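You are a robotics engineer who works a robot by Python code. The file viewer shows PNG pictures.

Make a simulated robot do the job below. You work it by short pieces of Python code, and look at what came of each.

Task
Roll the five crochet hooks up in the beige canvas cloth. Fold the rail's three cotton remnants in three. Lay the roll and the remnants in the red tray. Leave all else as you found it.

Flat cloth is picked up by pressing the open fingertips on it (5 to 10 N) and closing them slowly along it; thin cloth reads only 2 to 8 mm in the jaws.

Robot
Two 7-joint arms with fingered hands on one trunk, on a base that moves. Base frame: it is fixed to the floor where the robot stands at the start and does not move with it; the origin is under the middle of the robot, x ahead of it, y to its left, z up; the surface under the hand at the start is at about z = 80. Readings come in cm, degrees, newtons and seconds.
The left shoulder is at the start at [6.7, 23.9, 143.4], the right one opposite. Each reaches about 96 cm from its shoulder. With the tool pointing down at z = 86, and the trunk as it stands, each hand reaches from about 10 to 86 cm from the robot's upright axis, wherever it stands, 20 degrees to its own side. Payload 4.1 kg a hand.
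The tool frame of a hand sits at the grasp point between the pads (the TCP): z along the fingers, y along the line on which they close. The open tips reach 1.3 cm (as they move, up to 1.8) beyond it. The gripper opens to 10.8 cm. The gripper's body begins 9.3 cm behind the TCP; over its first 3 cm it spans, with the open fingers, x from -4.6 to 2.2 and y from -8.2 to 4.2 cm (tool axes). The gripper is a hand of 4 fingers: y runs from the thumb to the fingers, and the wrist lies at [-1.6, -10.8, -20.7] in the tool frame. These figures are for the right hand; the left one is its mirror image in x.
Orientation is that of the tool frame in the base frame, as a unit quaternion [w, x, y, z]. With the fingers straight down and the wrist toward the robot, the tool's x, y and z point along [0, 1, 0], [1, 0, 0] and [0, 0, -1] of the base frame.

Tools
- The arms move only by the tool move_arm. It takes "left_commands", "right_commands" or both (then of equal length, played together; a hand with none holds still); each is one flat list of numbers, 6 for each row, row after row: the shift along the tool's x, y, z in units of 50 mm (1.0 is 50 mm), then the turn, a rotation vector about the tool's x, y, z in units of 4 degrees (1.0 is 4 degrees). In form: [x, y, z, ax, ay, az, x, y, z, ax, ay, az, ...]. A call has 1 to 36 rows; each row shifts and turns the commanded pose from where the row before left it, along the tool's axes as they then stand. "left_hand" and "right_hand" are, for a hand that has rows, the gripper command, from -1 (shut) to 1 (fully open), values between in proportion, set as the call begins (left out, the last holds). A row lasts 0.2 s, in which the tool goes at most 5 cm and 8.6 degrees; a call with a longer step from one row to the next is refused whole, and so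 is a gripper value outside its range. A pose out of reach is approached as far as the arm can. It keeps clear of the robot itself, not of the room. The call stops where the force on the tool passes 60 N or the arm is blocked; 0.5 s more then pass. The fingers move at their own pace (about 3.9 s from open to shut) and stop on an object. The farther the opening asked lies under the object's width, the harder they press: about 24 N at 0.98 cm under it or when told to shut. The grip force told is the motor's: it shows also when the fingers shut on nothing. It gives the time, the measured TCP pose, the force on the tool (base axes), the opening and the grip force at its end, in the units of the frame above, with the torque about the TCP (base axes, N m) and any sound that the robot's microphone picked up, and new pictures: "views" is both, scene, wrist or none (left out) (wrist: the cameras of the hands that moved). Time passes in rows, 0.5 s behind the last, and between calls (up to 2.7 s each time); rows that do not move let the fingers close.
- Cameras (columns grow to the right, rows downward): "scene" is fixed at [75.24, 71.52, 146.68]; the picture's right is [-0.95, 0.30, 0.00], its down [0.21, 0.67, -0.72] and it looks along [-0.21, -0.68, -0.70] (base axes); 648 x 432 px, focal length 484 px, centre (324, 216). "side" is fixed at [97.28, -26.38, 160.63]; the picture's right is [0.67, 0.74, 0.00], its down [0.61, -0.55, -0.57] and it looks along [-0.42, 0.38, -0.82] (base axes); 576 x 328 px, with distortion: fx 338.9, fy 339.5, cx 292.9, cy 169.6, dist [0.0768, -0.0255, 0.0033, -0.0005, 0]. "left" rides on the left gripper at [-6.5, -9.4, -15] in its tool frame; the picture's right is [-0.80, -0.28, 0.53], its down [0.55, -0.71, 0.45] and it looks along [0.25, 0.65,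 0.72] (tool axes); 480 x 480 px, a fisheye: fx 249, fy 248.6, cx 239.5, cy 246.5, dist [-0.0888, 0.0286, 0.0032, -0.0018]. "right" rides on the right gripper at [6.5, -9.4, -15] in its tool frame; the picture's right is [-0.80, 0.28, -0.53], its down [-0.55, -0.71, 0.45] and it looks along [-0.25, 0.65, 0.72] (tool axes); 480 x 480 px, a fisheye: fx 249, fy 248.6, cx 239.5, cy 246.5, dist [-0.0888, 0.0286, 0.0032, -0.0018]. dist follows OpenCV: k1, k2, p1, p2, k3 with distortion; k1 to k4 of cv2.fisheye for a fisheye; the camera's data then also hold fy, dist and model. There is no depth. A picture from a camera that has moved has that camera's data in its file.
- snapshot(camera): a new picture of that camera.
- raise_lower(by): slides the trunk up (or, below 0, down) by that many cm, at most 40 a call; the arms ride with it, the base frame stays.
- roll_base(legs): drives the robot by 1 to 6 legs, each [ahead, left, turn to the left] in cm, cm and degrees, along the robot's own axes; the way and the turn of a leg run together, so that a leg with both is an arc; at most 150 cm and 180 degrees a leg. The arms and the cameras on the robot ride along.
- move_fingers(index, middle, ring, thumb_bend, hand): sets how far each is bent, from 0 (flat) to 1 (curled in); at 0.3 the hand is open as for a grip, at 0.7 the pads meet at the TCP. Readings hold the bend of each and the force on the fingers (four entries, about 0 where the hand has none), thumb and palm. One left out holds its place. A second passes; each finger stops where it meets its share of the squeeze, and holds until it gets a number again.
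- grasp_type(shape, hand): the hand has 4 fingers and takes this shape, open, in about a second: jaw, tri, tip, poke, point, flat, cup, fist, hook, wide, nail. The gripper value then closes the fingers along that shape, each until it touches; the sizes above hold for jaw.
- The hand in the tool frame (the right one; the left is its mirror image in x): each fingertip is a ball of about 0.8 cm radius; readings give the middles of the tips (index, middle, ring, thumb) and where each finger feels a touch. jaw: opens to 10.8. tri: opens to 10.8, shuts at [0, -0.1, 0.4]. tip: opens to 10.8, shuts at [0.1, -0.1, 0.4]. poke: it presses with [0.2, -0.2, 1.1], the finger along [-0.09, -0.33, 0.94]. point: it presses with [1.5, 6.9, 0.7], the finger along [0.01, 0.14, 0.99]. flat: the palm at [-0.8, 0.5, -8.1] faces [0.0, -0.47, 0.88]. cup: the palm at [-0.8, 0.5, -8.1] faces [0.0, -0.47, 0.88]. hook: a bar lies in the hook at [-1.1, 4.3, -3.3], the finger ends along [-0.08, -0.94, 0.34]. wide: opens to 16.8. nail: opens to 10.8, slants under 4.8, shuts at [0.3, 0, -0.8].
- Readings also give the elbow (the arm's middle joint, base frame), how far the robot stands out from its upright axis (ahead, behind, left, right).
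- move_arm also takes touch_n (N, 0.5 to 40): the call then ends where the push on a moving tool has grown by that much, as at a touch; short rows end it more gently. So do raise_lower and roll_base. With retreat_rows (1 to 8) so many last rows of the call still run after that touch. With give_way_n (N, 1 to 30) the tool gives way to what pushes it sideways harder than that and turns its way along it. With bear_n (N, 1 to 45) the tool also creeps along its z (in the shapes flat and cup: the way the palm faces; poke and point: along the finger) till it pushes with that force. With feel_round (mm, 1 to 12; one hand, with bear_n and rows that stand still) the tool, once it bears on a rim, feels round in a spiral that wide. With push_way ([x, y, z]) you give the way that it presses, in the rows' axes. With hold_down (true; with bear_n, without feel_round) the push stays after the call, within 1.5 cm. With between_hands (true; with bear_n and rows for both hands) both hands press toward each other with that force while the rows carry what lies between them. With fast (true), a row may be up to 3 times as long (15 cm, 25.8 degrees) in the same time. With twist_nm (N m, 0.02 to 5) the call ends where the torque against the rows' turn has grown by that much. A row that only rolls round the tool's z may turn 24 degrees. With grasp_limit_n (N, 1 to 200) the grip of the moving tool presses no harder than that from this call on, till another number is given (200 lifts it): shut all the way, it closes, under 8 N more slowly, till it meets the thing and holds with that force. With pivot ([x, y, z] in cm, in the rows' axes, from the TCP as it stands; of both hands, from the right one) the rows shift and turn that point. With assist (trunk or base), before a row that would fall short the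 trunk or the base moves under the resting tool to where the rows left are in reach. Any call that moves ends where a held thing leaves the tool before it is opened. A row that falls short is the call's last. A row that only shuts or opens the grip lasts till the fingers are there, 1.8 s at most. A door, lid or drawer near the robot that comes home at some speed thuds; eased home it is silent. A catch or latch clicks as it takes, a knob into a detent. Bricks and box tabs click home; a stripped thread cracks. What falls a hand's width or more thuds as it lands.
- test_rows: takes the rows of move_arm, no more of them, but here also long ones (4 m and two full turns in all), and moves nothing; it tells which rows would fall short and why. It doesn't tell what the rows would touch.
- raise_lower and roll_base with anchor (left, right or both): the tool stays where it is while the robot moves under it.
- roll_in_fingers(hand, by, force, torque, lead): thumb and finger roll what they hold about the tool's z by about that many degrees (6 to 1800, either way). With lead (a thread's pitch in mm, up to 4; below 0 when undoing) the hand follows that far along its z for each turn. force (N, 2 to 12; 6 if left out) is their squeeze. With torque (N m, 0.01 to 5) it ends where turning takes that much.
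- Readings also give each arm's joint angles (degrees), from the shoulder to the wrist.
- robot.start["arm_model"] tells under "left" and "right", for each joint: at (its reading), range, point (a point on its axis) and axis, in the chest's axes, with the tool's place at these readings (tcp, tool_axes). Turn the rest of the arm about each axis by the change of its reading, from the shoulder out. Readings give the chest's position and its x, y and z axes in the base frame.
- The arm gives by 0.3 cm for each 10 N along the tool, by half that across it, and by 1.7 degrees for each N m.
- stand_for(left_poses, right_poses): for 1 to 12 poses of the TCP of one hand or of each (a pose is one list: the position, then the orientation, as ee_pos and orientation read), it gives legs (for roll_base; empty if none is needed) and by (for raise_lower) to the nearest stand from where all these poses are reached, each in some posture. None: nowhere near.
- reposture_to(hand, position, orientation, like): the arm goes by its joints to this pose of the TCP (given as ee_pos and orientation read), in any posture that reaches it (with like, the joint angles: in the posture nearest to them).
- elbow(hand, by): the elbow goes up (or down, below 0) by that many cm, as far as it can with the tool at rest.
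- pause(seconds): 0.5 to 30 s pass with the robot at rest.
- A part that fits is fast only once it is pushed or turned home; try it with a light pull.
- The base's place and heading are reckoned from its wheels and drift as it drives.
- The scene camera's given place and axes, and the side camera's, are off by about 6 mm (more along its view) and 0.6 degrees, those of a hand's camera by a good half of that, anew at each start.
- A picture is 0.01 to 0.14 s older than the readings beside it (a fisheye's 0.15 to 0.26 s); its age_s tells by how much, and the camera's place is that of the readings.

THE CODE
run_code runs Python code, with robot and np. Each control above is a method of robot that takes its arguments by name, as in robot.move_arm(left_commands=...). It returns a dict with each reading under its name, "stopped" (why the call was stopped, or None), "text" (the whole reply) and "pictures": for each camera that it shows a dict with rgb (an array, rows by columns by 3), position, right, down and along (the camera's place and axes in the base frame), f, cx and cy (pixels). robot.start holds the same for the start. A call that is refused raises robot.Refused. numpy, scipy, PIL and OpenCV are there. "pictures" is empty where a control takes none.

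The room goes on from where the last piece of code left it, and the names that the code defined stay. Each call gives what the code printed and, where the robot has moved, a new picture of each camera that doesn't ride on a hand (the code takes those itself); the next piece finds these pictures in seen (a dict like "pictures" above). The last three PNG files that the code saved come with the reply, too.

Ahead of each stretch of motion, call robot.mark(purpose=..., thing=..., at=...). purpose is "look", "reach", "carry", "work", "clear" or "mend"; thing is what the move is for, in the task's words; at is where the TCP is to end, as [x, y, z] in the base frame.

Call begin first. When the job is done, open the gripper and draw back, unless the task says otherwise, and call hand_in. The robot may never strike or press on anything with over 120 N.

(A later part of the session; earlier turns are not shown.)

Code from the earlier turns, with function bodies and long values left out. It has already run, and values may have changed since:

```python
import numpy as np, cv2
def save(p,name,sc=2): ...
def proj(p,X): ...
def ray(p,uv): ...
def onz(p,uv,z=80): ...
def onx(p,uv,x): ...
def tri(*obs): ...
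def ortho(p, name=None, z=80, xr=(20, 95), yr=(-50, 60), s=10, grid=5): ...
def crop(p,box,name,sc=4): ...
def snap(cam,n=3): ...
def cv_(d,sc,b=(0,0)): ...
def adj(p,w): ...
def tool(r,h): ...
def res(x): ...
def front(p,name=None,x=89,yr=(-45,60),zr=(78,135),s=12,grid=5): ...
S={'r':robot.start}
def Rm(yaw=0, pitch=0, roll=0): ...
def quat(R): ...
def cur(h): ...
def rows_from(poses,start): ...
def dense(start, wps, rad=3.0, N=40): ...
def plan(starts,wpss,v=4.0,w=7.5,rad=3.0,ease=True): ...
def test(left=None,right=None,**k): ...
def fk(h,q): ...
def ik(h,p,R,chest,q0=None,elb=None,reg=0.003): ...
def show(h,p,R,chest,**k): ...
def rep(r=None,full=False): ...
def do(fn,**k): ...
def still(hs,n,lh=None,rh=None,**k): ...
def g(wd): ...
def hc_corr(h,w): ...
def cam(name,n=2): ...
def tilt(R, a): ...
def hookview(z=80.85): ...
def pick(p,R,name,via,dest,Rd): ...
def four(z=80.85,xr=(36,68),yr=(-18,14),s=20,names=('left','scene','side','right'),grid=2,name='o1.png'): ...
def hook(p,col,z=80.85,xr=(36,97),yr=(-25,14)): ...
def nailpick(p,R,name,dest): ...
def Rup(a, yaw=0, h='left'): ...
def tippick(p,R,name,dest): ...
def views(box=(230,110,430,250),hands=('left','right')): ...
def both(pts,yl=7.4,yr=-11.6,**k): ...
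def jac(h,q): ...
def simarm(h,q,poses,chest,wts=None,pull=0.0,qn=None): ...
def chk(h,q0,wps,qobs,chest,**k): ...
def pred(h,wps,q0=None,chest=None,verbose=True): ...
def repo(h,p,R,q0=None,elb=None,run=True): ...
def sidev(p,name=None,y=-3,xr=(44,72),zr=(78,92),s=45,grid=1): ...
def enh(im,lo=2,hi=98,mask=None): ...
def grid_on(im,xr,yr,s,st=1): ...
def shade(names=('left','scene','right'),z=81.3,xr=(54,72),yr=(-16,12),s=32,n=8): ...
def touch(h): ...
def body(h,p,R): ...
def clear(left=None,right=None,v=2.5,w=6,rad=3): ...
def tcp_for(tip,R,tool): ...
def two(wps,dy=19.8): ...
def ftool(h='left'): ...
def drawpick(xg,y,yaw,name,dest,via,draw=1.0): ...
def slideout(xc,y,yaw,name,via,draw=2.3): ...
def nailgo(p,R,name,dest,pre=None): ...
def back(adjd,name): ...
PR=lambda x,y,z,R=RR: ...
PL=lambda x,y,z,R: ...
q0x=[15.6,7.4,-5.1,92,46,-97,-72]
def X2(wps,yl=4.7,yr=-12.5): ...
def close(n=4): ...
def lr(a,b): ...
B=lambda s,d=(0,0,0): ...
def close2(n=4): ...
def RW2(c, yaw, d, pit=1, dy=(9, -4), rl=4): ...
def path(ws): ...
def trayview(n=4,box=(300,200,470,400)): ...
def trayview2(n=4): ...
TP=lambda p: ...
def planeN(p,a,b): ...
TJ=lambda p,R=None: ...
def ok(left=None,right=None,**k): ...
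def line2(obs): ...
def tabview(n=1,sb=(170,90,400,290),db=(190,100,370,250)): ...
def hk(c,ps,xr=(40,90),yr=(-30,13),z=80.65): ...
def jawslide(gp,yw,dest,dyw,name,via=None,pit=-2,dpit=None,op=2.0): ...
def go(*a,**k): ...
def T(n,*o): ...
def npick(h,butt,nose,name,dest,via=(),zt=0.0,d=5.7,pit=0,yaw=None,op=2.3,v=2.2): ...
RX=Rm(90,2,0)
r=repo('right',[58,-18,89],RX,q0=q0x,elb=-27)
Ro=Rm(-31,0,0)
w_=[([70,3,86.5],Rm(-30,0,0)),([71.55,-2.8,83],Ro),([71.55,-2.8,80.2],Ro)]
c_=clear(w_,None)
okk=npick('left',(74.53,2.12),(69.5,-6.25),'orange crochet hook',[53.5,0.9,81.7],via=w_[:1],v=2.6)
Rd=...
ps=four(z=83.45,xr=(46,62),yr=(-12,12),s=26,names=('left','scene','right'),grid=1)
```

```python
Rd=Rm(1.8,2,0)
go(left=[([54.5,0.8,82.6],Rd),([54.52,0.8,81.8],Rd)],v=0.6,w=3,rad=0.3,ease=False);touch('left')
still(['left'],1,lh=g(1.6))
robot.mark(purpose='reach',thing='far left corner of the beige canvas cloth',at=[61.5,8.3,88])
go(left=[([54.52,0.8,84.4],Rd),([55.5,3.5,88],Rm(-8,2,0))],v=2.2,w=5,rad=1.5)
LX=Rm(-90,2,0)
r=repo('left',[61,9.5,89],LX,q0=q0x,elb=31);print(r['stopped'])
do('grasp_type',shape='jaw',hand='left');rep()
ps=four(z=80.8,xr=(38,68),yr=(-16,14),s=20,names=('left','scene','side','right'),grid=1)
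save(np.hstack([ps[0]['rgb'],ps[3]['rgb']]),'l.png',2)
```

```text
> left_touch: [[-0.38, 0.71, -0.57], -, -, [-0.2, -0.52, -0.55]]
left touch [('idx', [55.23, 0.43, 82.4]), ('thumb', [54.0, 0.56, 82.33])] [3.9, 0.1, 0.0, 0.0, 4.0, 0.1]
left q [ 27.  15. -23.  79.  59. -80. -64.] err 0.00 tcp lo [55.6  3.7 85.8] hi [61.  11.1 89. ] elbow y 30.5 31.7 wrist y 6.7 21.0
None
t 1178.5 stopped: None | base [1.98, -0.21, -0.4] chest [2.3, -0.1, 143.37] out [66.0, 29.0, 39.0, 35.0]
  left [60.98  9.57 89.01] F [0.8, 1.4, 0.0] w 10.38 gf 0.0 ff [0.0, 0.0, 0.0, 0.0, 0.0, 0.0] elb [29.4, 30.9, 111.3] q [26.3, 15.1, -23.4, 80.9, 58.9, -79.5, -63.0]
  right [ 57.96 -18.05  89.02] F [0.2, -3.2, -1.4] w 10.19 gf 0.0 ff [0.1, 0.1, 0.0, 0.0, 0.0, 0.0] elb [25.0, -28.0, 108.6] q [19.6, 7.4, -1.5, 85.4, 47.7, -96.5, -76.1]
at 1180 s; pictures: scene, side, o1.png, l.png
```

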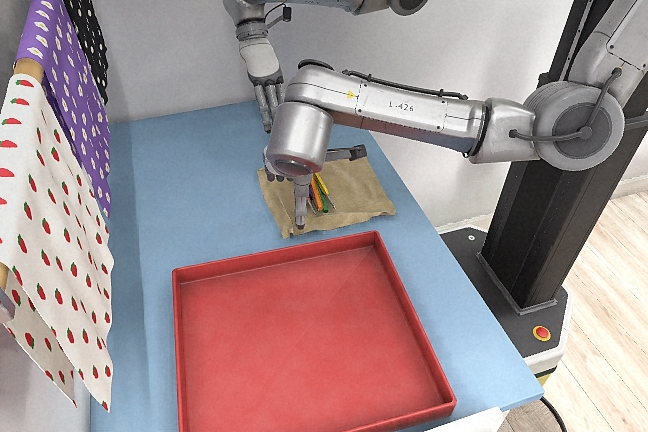

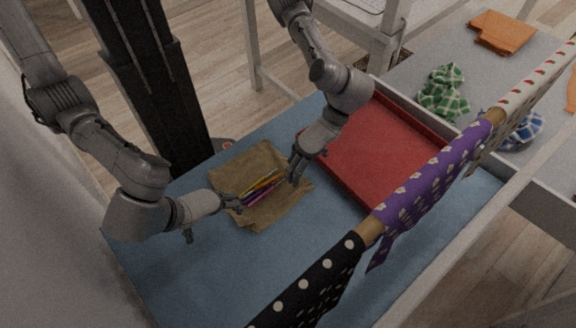

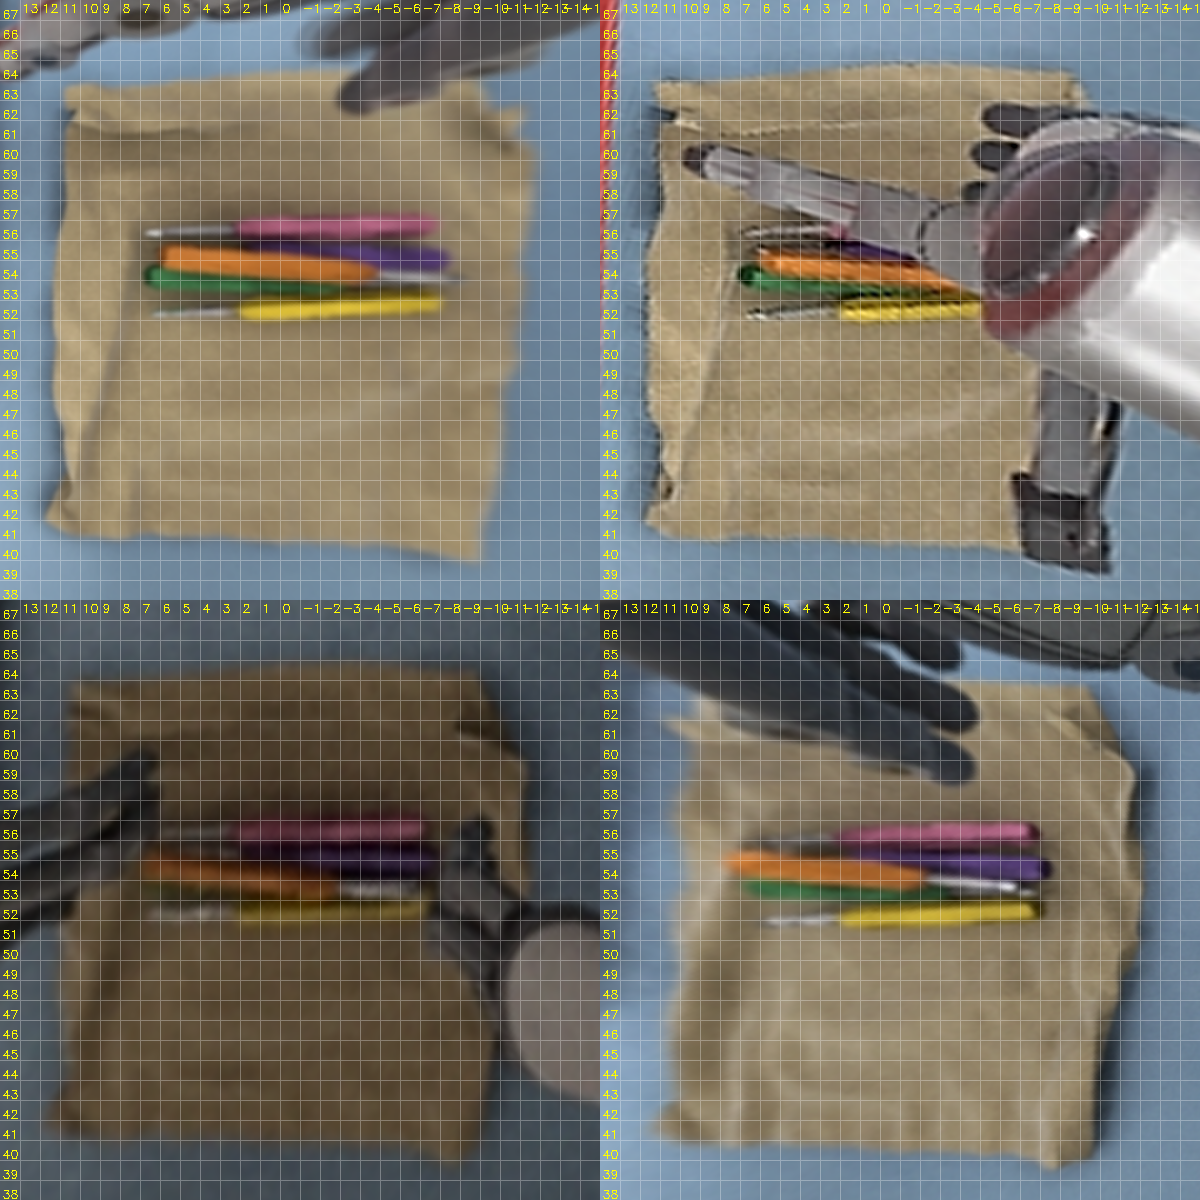

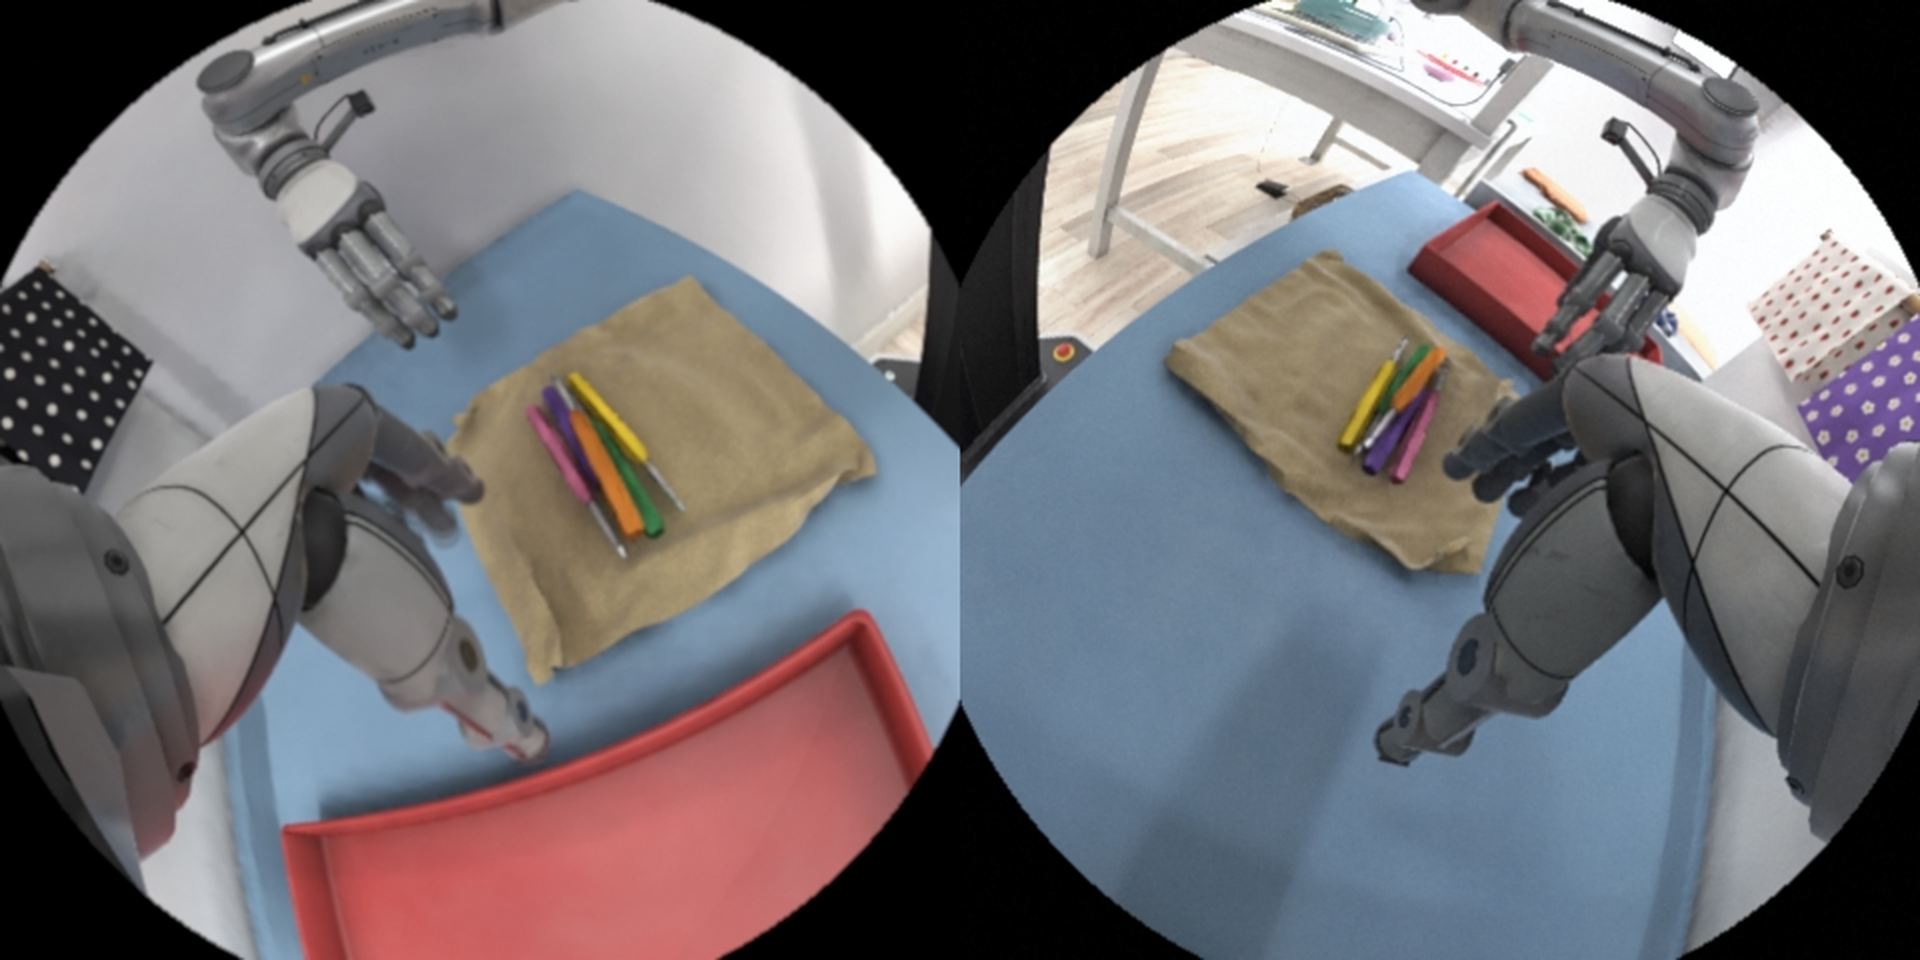

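```python
def XP(wps,yl=7.9,yr=-8.1):
    return [([x,yl,z],Rm(-90,2,-a)) for x,z,a in wps],[([x,yr,z],Rm(90,2,a)) for x,z,a in wps]
L0,R0_=XP([(62.2,84.5,0),(62.2,81.7,0)],9.1,-9.4)
for ae in(-30,-40,-48):
    L1,R1=XP([(62.2,81.5,0),(61.5,83.5,-3),(59.5,86,-10),(56.8,87.2,ae*0.45),(53.5,86.2,ae*0.7),(51.2,84.2,ae*0.9),(50.3,82.9,ae)])
    print(ae);clear(L0+L1,R0_+R1);pred('right',R0_+R1);pred('left',L0+L1);print(test(L0+L1,R0_+R1)['text'][:200])
```

```text
-30
clear [15.5 13.4 11.2  9.   7.4  5.6  4.8  4.8  4.8  4.8  4.8  4.8  4.8]
right q [ -7.  -2. -15. 101.  33. -63. -95.] elbow [  7.7 -22.1 105.1] elbow y range -27.3 -22.1 zmin 105.1 wrist y -28.4 -19.6 zmin 101.3
left q [ -2.  15. -32. 102.  36. -50. -77.] elbow [ 10.1  31.9 105.9] elbow y range 27.3 32.1 zmin 105.9 wrist y 19.4 21.1 zmin 101.3
every row is in reach
left fingertips at the last pose, as now bent (base frame): [[49.8, 2.1, 82.3], [51.3, 1.7, 83.3], [52.6, 1.6, 84.5], [51.1, 13.9, 82.9]]
right fingertips at the last pose, as no
-40
clear [15.6 13.4 11.3  9.2  7.5  6.4  4.8  4.8  4.8  4.8  4.8  4.8  4.8  4.8]
right q [ -11.   -1.  -17.  102.   35.  -53. -104.] elbow [  4.9 -22.4 105.2] elbow y range -27.3 -22.1 zmin 105.1 wrist y -28.4 -19.6 zmin 99.5
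left q [ -6.  15. -33. 102.  33. -40. -84.] elbow [  7.3  31.8 105.9] elbow y range 27.3 32.0 zmin 105.8 wrist y 19.4 21.1 zmin 99.5
every row is in reach
left fingertips at the last pose, as now bent (base frame): [[49.9, 2.1, 82.2], [51.2, 1.7, 83.4], [52.3, 1.6, 84.8], [51.1, 13.9, 83.1]]
right fingertips at the last pose, as no
-48
clear [15.5 13.4 11.2  9.1  7.4  5.7  4.8  4.8  4.8  4.8  4.8  4.8  4.8  4.8
  4.8]
right q [ -13.    0.  -18.  102.   39.  -44. -112.] elbow [  3.2 -23.2 105.4] elbow y range -27.3 -22.2 zmin 105.1 wrist y -28.4 -19.6 zmin 97.7
left q [ -9.  15. -34. 101.  32. -30. -90.] elbow [  5.7  31.9 106. ] elbow y range 27.4 31.9 zmin 105.8 wrist y 19.4 21.1 zmin 97.7
every row is in reach
left fingertips at the last pose, as now bent (base frame): [[50.0, 2.1, 82.2], [51.1, 1.7, 83.6], [52.0, 1.6, 85.1], [51.1, 13.9, 83.2]]
right fingertips at the last pose, as no
at 1183 s; pictures: scene, side
```

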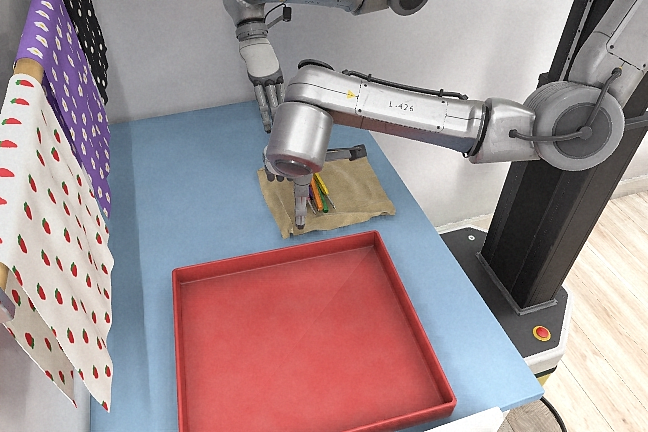

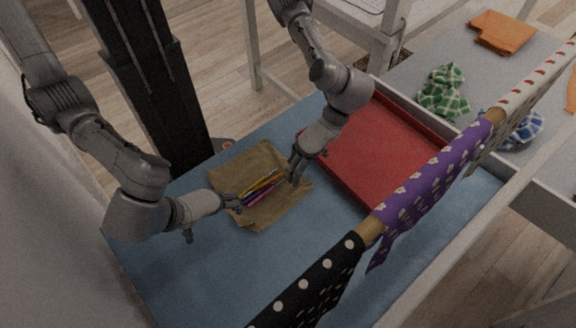

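```python
robot.mark(purpose='reach',thing='far corners of the beige canvas cloth',at=[62.2,9.1,81.5])
L0,R0_=XP([(62.1,85.5,0)],9.2,-9.6)
go(left=L0,right=R0_,lh=g(2.5),rh=g(2.5),v=0.85,w=3,ease=False)
print(S['r']['left_grip_width'],S['r']['right_grip_width'])
L0,R0_=XP([(62.2,83,0),(62.2,81.7,0)],9.1,-9.3)
go(left=L0,right=R0_,v=1.0,rad=0.5,ease=False)
still(['left','right'],2,bear_n=5.5);rep(full=True)
def close_in(dl,dr,n=9,lim=7,bear=5.5,rate=0.16):
    sl,sr=cur('left'),cur('right');dl=np.array(dl,float);dr=np.array(dr,float)
    f=lambda d,i:d*min(1,rate*(i+1)/max(np.linalg.norm(d),1e-6))
    pl_=[(sl[0]+f(dl,i),sl[1]) for i in range(n)];pr_=[(sr[0]+f(dr,i),sr[1]) for i in range(n)]
    return do('move_arm',left_commands=rows_from(pl_,sl),right_commands=rows_from(pr_,sr),left_hand=-1.,right_hand=-1.,grasp_limit_n=lim,bear_n=bear)
r=close_in([0,-1.1,0],[0,1.1,0]);rep(full=True)
pl,pr,sd,Sx=tabview(2,sb=(230,110,430,250),db=(190,130,330,250))
```

```text
2.57 2.49
   > left_touch: [-, -, -, [-0.24, -2.39, 1.36]]
   > right_touch: [-, -, -, [0.36, -2.54, 1.24]]
t 1188.2 stopped: None | base [1.98, -0.21, -0.4] chest [2.29, -0.1, 143.42] out [67.0, 29.0, 36.0, 36.0]
  left [62.15  9.07 81.39] F [2.6, 2.0, 0.8] w 2.57 gf 0.1 ff [0.1, 0.1, 0.0, 0.1, 2.3, 0.0] elb [31.4, 27.9, 112.1] q [30.0, 11.3, -24.8, 61.6, 60.5, -70.1, -74.2]
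     tips [[61.23, 7.14, 81.02], [63.1, 7.04, 81.05], [64.84, 6.99, 81.48], [62.23, 11.02, 81.08]] tool [[-0.93, 1.91, 0.44], [0.94, 2.02, 0.41], [2.68, 2.1, -0.02], [0.09, -1.96, 0.24]] [0.61, 0.61, 0.6, 0.6]
  right [62.27 -9.35 81.43] F [0.5, 0.2, 0.1] w 2.49 gf 0.1 ff [0.0, 0.0, 0.1, 0.1, 0.8, 0.0] elb [31.6, -28.6, 112.5] q [30.7, 12.0, -26.9, 61.3, 62.0, -69.0, -74.2]
     tips [[61.38, -7.29, 81.17], [63.27, -7.36, 81.11], [65.03, -7.19, 81.58], [62.38, -11.4, 81.08]] tool [[0.89, 2.05, 0.32], [-1.0, 1.98, 0.39], [-2.76, 2.16, -0.06], [-0.11, -2.06, 0.28]] [0.61, 0.61, 0.6, 0.61]
   > right_touch: [-, -, -, [-0.07, -0.85, 0.91]]
t 1190.5 stopped: None | base [1.98, -0.21, -0.4] chest [2.21, -0.09, 143.41] out [67.0, 29.0, 36.0, 36.0]
  left [62.22  8.02 81.47] F [1.7, 2.5, 5.7] w 0.0 gf 7.2 ff [0.0, 0.0, 0.0, 0.0, 0.0, 0.2] elb [31.6, 27.3, 112.2] q [30.4, 10.4, -25.2, 61.2, 60.0, -69.5, -73.5]
     tips [[61.35, 8.09, 81.16], [63.22, 7.75, 80.98], [64.98, 7.91, 81.34], [62.13, 9.04, 81.04]] tool [[-0.87, -0.09, 0.31], [1.0, 0.26, 0.5], [2.76, 0.13, 0.13], [-0.08, -1.03, 0.4]] [0.71, 0.71, 0.71, 0.7]
  right [62.26 -8.31 81.48] F [0.5, -2.8, 4.2] w 0.0 gf 6.9 ff [0.0, 0.0, 0.0, 0.0, 3.7, 0.1] elb [31.7, -27.9, 112.4] q [31.0, 11.1, -27.4, 61.0, 61.3, -68.6, -73.4]
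     tips [[61.38, -7.93, 81.04], [63.25, -8.36, 81.08], [65.0, -8.36, 81.53], [62.19, -9.09, 80.96]] tool [[0.88, 0.37, 0.44], [-0.99, -0.06, 0.41], [-2.74, -0.04, -0.03], [0.07, -0.8, 0.5]] [0.68, 0.72, 0.72, 0.7]
at 1191 s; pictures: scene, side, l.png, c2.png, c1.png
```

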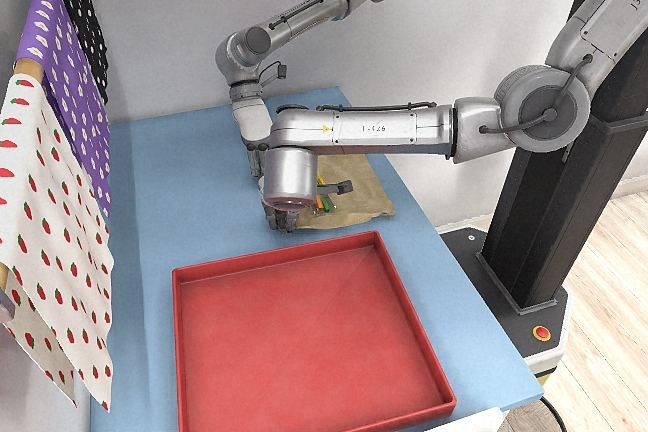

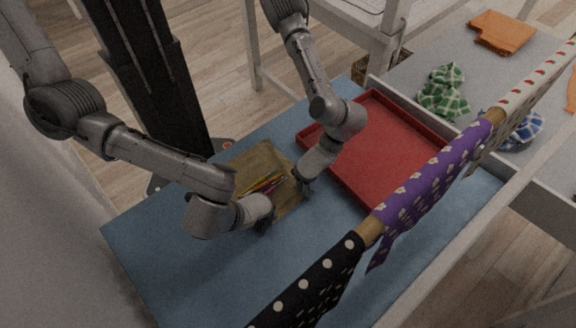

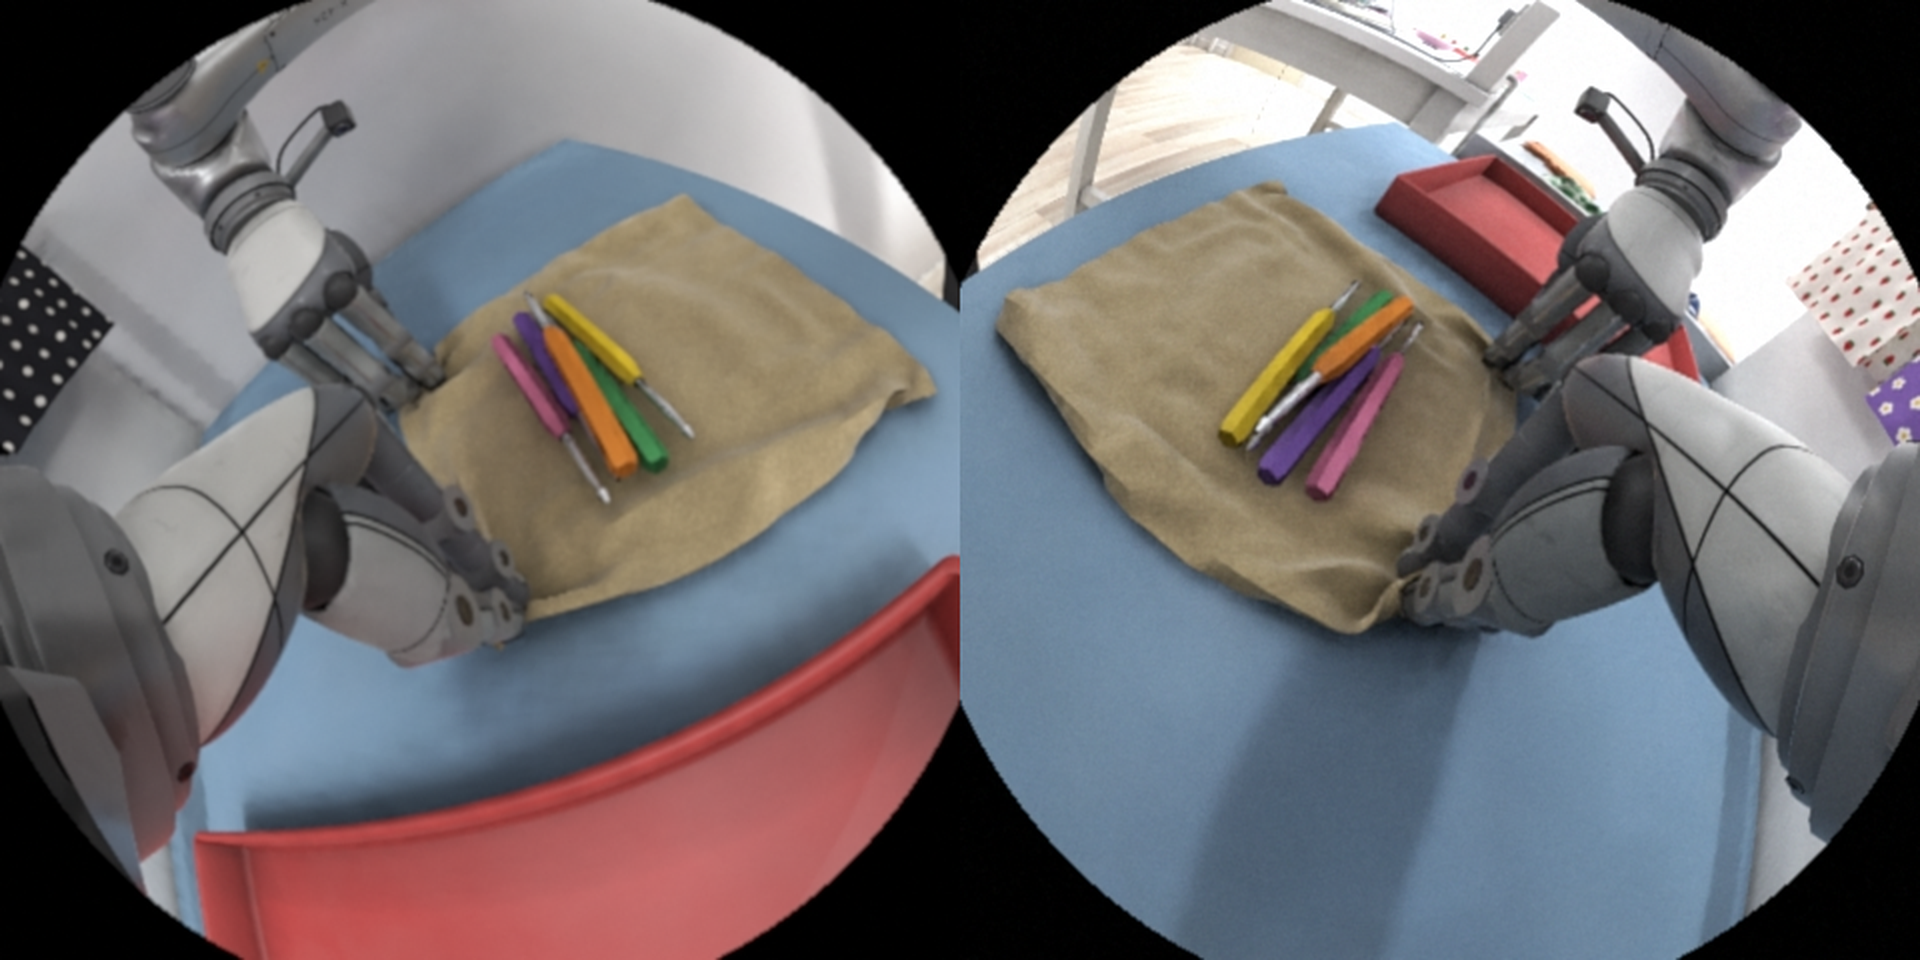

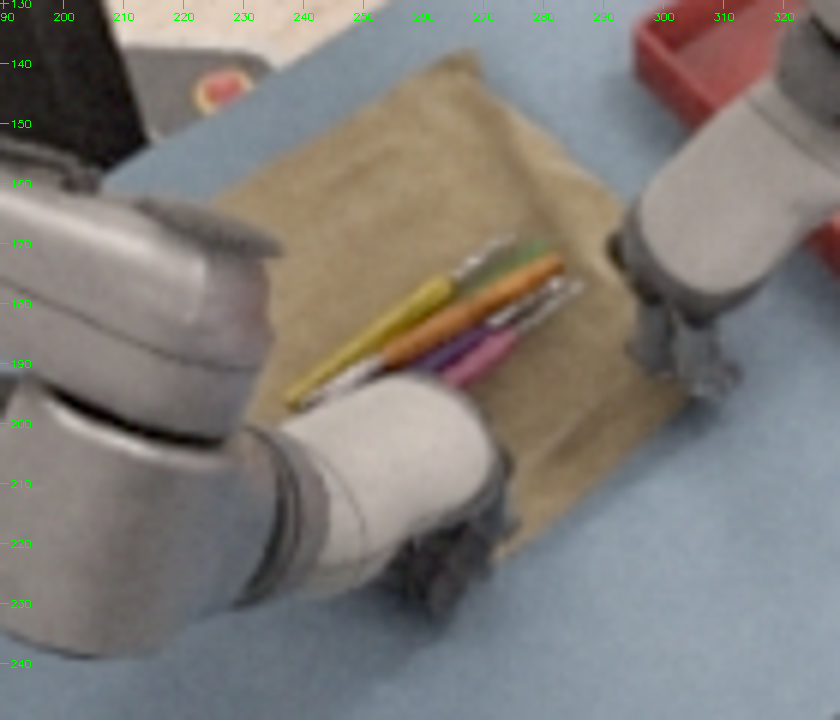

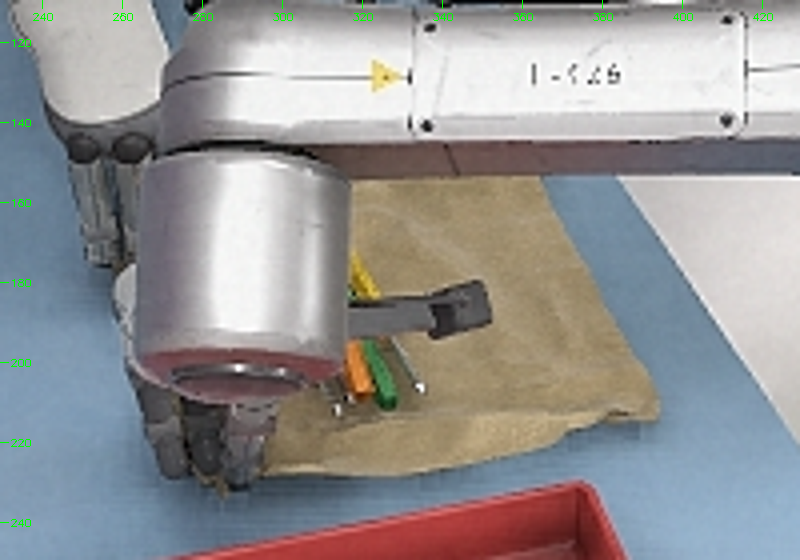

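```python
robot.mark(purpose='work',thing='beige canvas cloth over the five crochet hooks',at=[50.3,7.8,82.9])
L1,R1=XP([(61.9,82.6,-1),(61.0,84.2,-5),(59.3,85.8,-12),(57.0,86.6,-20)],7.8,-8.05)
go(left=L1,right=R1,lh=-1,rh=-1,grasp_limit_n=14,v=0.8,w=3,rad=1);rep()
pl,pr,sd,Sx=tabview(2,sb=(230,110,430,250),db=(190,130,330,250))
```

```text
t 1194.6 stopped: None | base [1.98, -0.21, -0.4] chest [2.22, -0.09, 143.38] out [59.0, 29.0, 41.0, 40.0]
  left [56.97  7.75 86.4 ] F [1.4, -0.3, 0.0] w 0.0 gf 2.7 ff [0.1, 0.1, 0.1, 0.1, 0.0, 0.0] elb [20.1, 33.2, 107.8] q [12.3, 17.4, -31.4, 96.4, 45.6, -60.6, -66.5]
  right [57.   -8.03 86.42] F [2.9, -0.4, 0.8] w 0.0 gf 14.2 ff [0.0, 0.0, 0.0, 0.0, 0.0, 0.1] elb [19.6, -32.6, 107.5] q [11.8, 15.9, -29.7, 96.1, 45.3, -61.7, -68.5]
at 1195 s; pictures: scene, side, l.png, c2.png, c1.png
```

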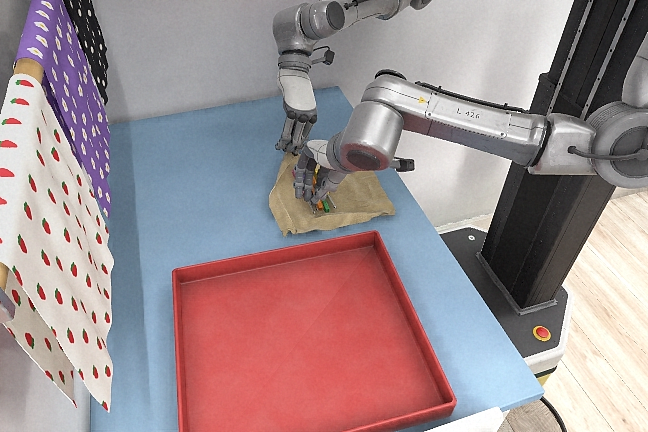

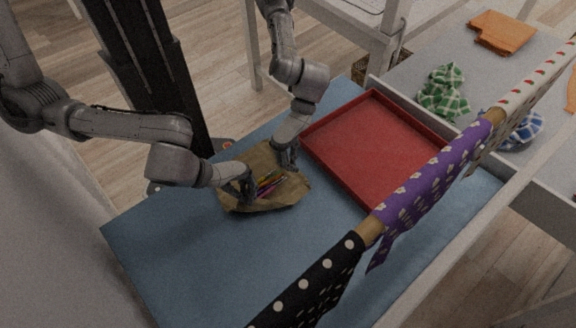

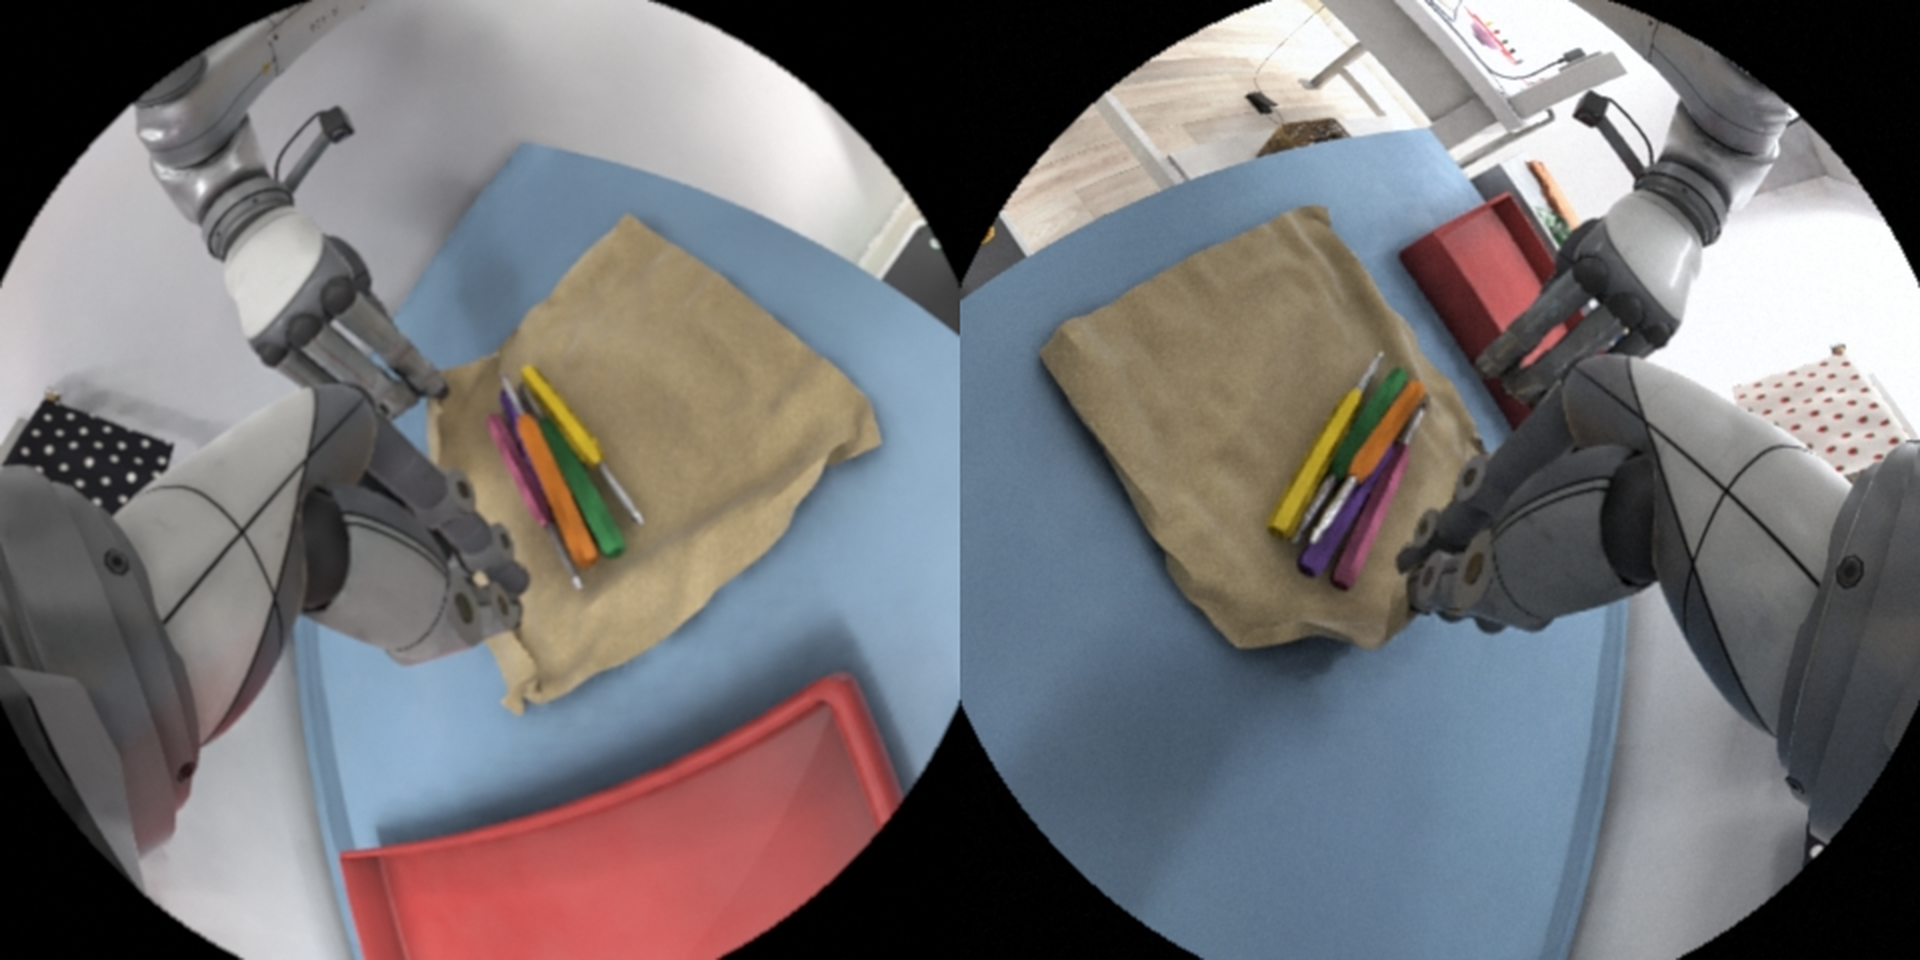

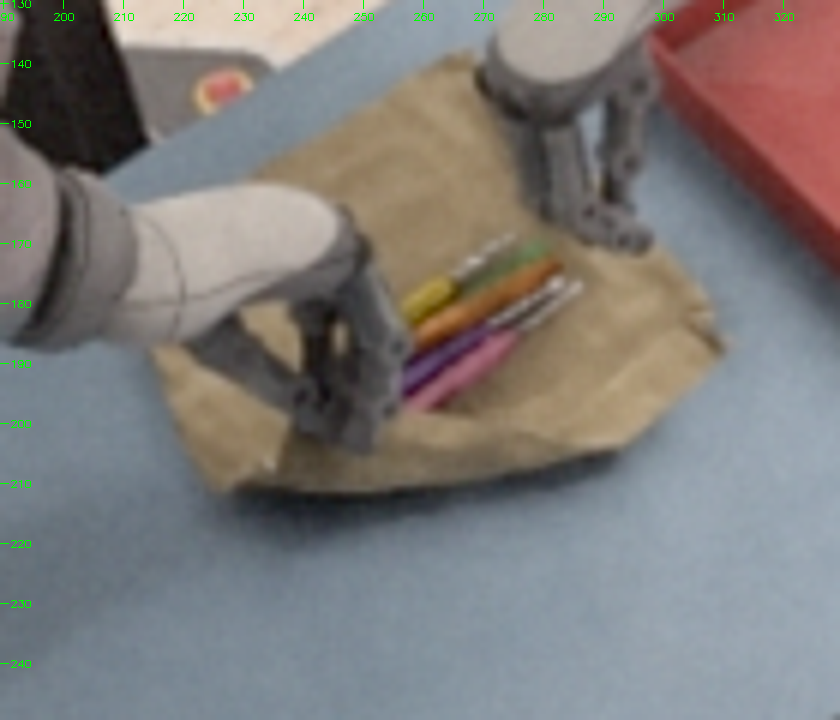

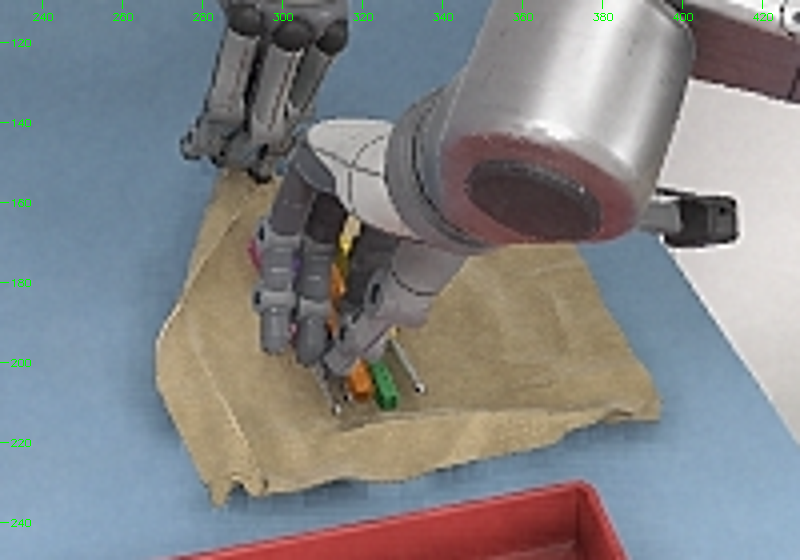

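```python
ps=four(z=80.7,xr=(52,68),yr=(0,15),s=40,names=('left','scene','side'),grid=1)
pl,Sx=ps[0],ps[1]
print('corner',tri((pl,(259,357)),(Sx,(284.5,235.5))),'pleat',tri((pl,(267,349)),(Sx,(292.5,230.5))))
crop(pl,(230,290,310,370),'c1.png',12)
```

```text
corner (array([63.38, 10.17, 80.38]), [0.04, 0.04]) pleat (array([61.69,  9.94, 80.79]), [0.1, 0.1])
at 1195 s; pictures: o1.png, c1.png
```

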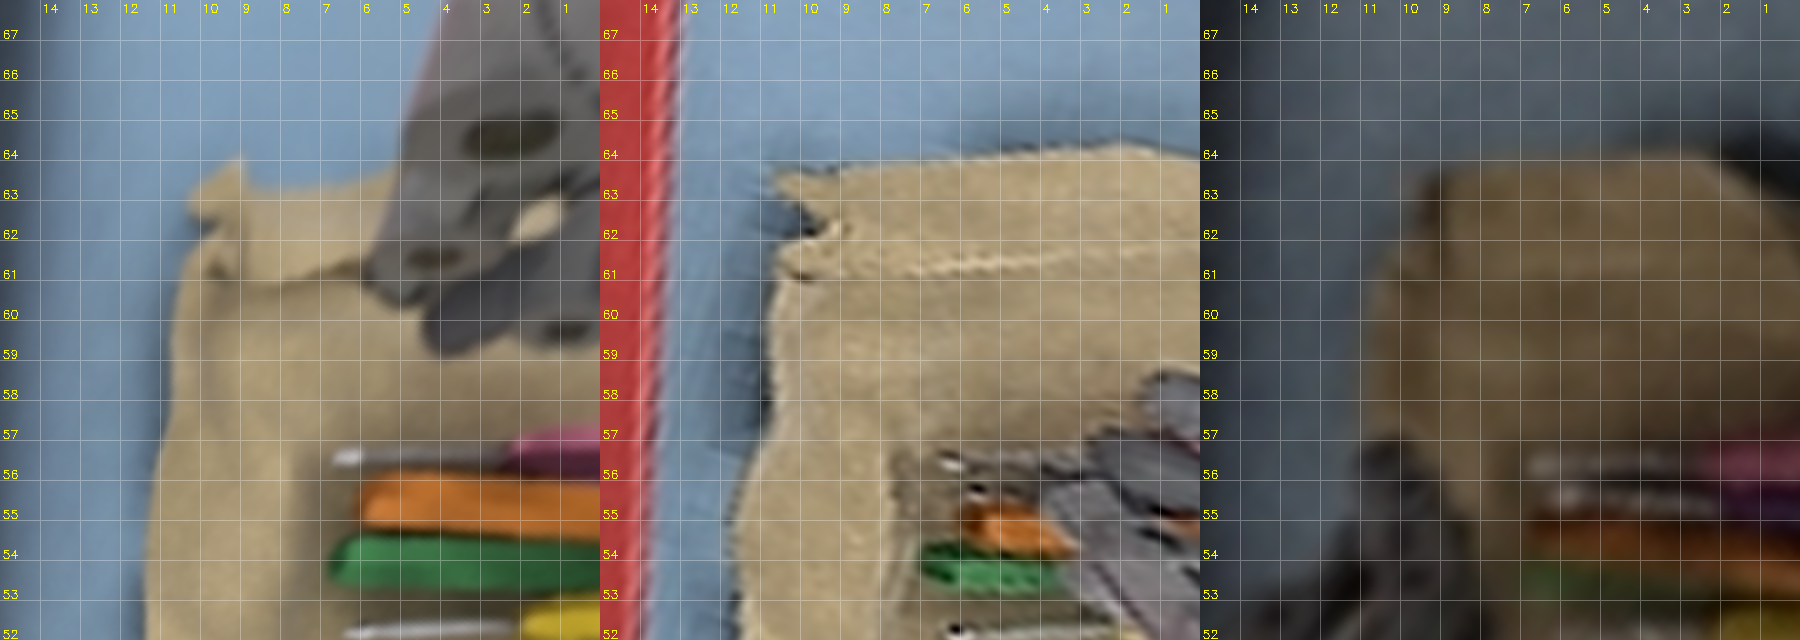

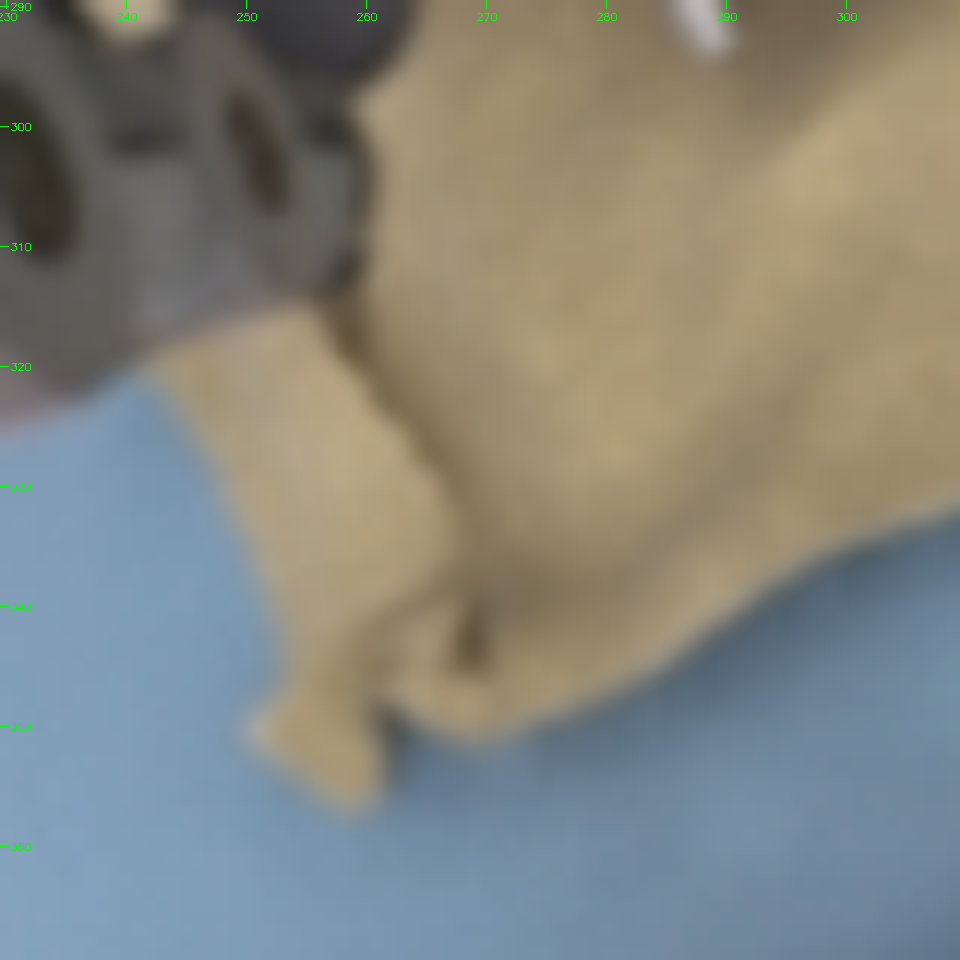

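```python
RL=Rm(-18,2,0)
wl=[([59.5,8.6,86.5],Rm(-60,2,8)),([61.9,8.4,84.5],RL),([62.0,8.3,81.75],RL)]
c_=clear(wl,None);pred('left',wl);print(test(wl,None)['text'][:100]);assert c_>2
robot.mark(purpose='mend',thing='far left corner of the beige canvas cloth',at=[62.0,8.3,81.5])
go(left=wl,lh=g(2.8),v=1.6,w=7.5,rad=1.0)
still(['left'],2,bear_n=5.5)
still(['left'],1,lh=-1,grasp_limit_n=7,bear_n=5.5);rep(full=True)
q,Q=cur('left')
robot.mark(purpose='work',thing='beige canvas cloth over the five crochet hooks',at=[50.3,7.8,82.9])
go(left=[(q+[-0.2,0,1.2],Q),([60.8,8.1,84.2],Rm(-18,10,0))],lh=-1,grasp_limit_n=14,v=0.8,w=3,rad=1,ease=False);rep(full=True)
pl,pr,sd,Sx=tabview(2,sb=(230,110,430,250),db=(190,130,330,250))
```

```text
clear [4.7 4.9 5.3 5.7 6.2 6.7 7.2 7.7 8.2 8.6 8.8 9.  8.8 7.4 6.9]
left q [ 10. -11.  -9.  76.  -6. -49.  -5.] elbow [ 18.2  15.8 107. ] elbow y range 15.7 32.9 zmin 106.2 wrist y 13.4 19.4 zmin 102.1
every row is in reach
left fingertips at the last pose, as now bent (base frame): [[62.2, 7.2, 81.4]
   > left_touch: [-, -, -, [-0.2, -2.57, 1.3]]
   > left_touch: [-, -, -, [-0.45, -1.61, 1.4]]
t 1200.7 stopped: None | base [1.98, -0.21, -0.4] chest [2.12, -0.12, 143.37] out [65.0, 29.0, 36.0, 40.0]
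  left [62.01  8.28 81.52] F [-0.3, 2.6, 3.5] w 0.0 gf 7.0 ff [0.1, 0.0, 0.0, 0.0, 1.8, 0.0] elb [21.3, 28.0, 107.2] q [14.6, 10.1, -38.1, 77.7, -0.9, -46.9, 28.4]
     tips [[61.95, 7.27, 81.06], [62.63, 9.02, 80.99], [62.92, 10.99, 81.41], [60.93, 8.58, 81.07]] tool [[-0.98, 0.24, 0.46], [0.89, 0.35, 0.54], [2.86, 0.03, 0.12], [-0.05, -1.13, 0.41]] [0.7, 0.7, 0.72, 0.7]
  right [56.95 -8.04 86.45] F [2.5, -0.5, -0.2] w 0.0 gf 13.8 ff [0.0, 0.1, 0.0, 0.1, 0.0, 0.0] elb [19.6, -32.6, 107.5] q [11.8, 15.9, -29.7, 96.0, 45.3, -61.7, -68.4]
     tips [[56.31, -7.48, 85.63], [57.99, -8.2, 86.48], [59.51, -8.08, 87.42], [56.87, -8.4, 85.96]] tool [[0.88, 0.53, 0.58], [-0.99, -0.17, 0.32], [-2.74, -0.04, -0.03], [0.24, -0.38, 0.42]] [0.66, 0.72, 0.72, 0.7]
t 1202.9 stopped: None | base [1.98, -0.21, -0.4] chest [2.18, -0.12, 143.37] out [63.0, 29.0, 38.0, 40.0]
  left [60.81  8.04 83.9 ] F [2.3, 1.0, 2.0] w 0.0 gf 14.1 ff [0.1, 0.1, 0.0, 0.0, 0.1, 0.1] elb [17.9, 29.9, 106.5] q [9.6, 12.6, -39.7, 84.3, -9.3, -41.1, 34.7]
     tips [[60.81, 7.29, 83.56], [61.56, 8.76, 83.57], [61.74, 10.75, 83.79], [59.87, 8.25, 83.31]] tool [[-0.71, 0.17, 0.38], [0.92, 0.43, 0.41], [2.86, 0.03, 0.12], [-0.09, -1.05, 0.41]] [0.7, 0.71, 0.72, 0.7]
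  right [56.97 -8.04 86.43] F [2.1, -1.8, -0.2] w 0.0 gf 14.3 ff [0.1, 0.1, 0.0, 0.1, 0.0, 0.0] elb [19.6, -32.6, 107.5] q [11.8, 15.9, -29.7, 96.1, 45.3, -61.7, -68.4]
     tips [[56.33, -7.48, 85.61], [58.01, -8.2, 86.46], [59.54, -8.08, 87.39], [56.89, -8.4, 85.94]] tool [[0.88, 0.53, 0.58], [-0.99, -0.17, 0.32], [-2.74, -0.04, -0.03], [0.24, -0.38, 0.42]] [0.66, 0.72, 0.72, 0.7]
at 1204 s; pictures: scene, side, l.png, c2.png, c1.png
```

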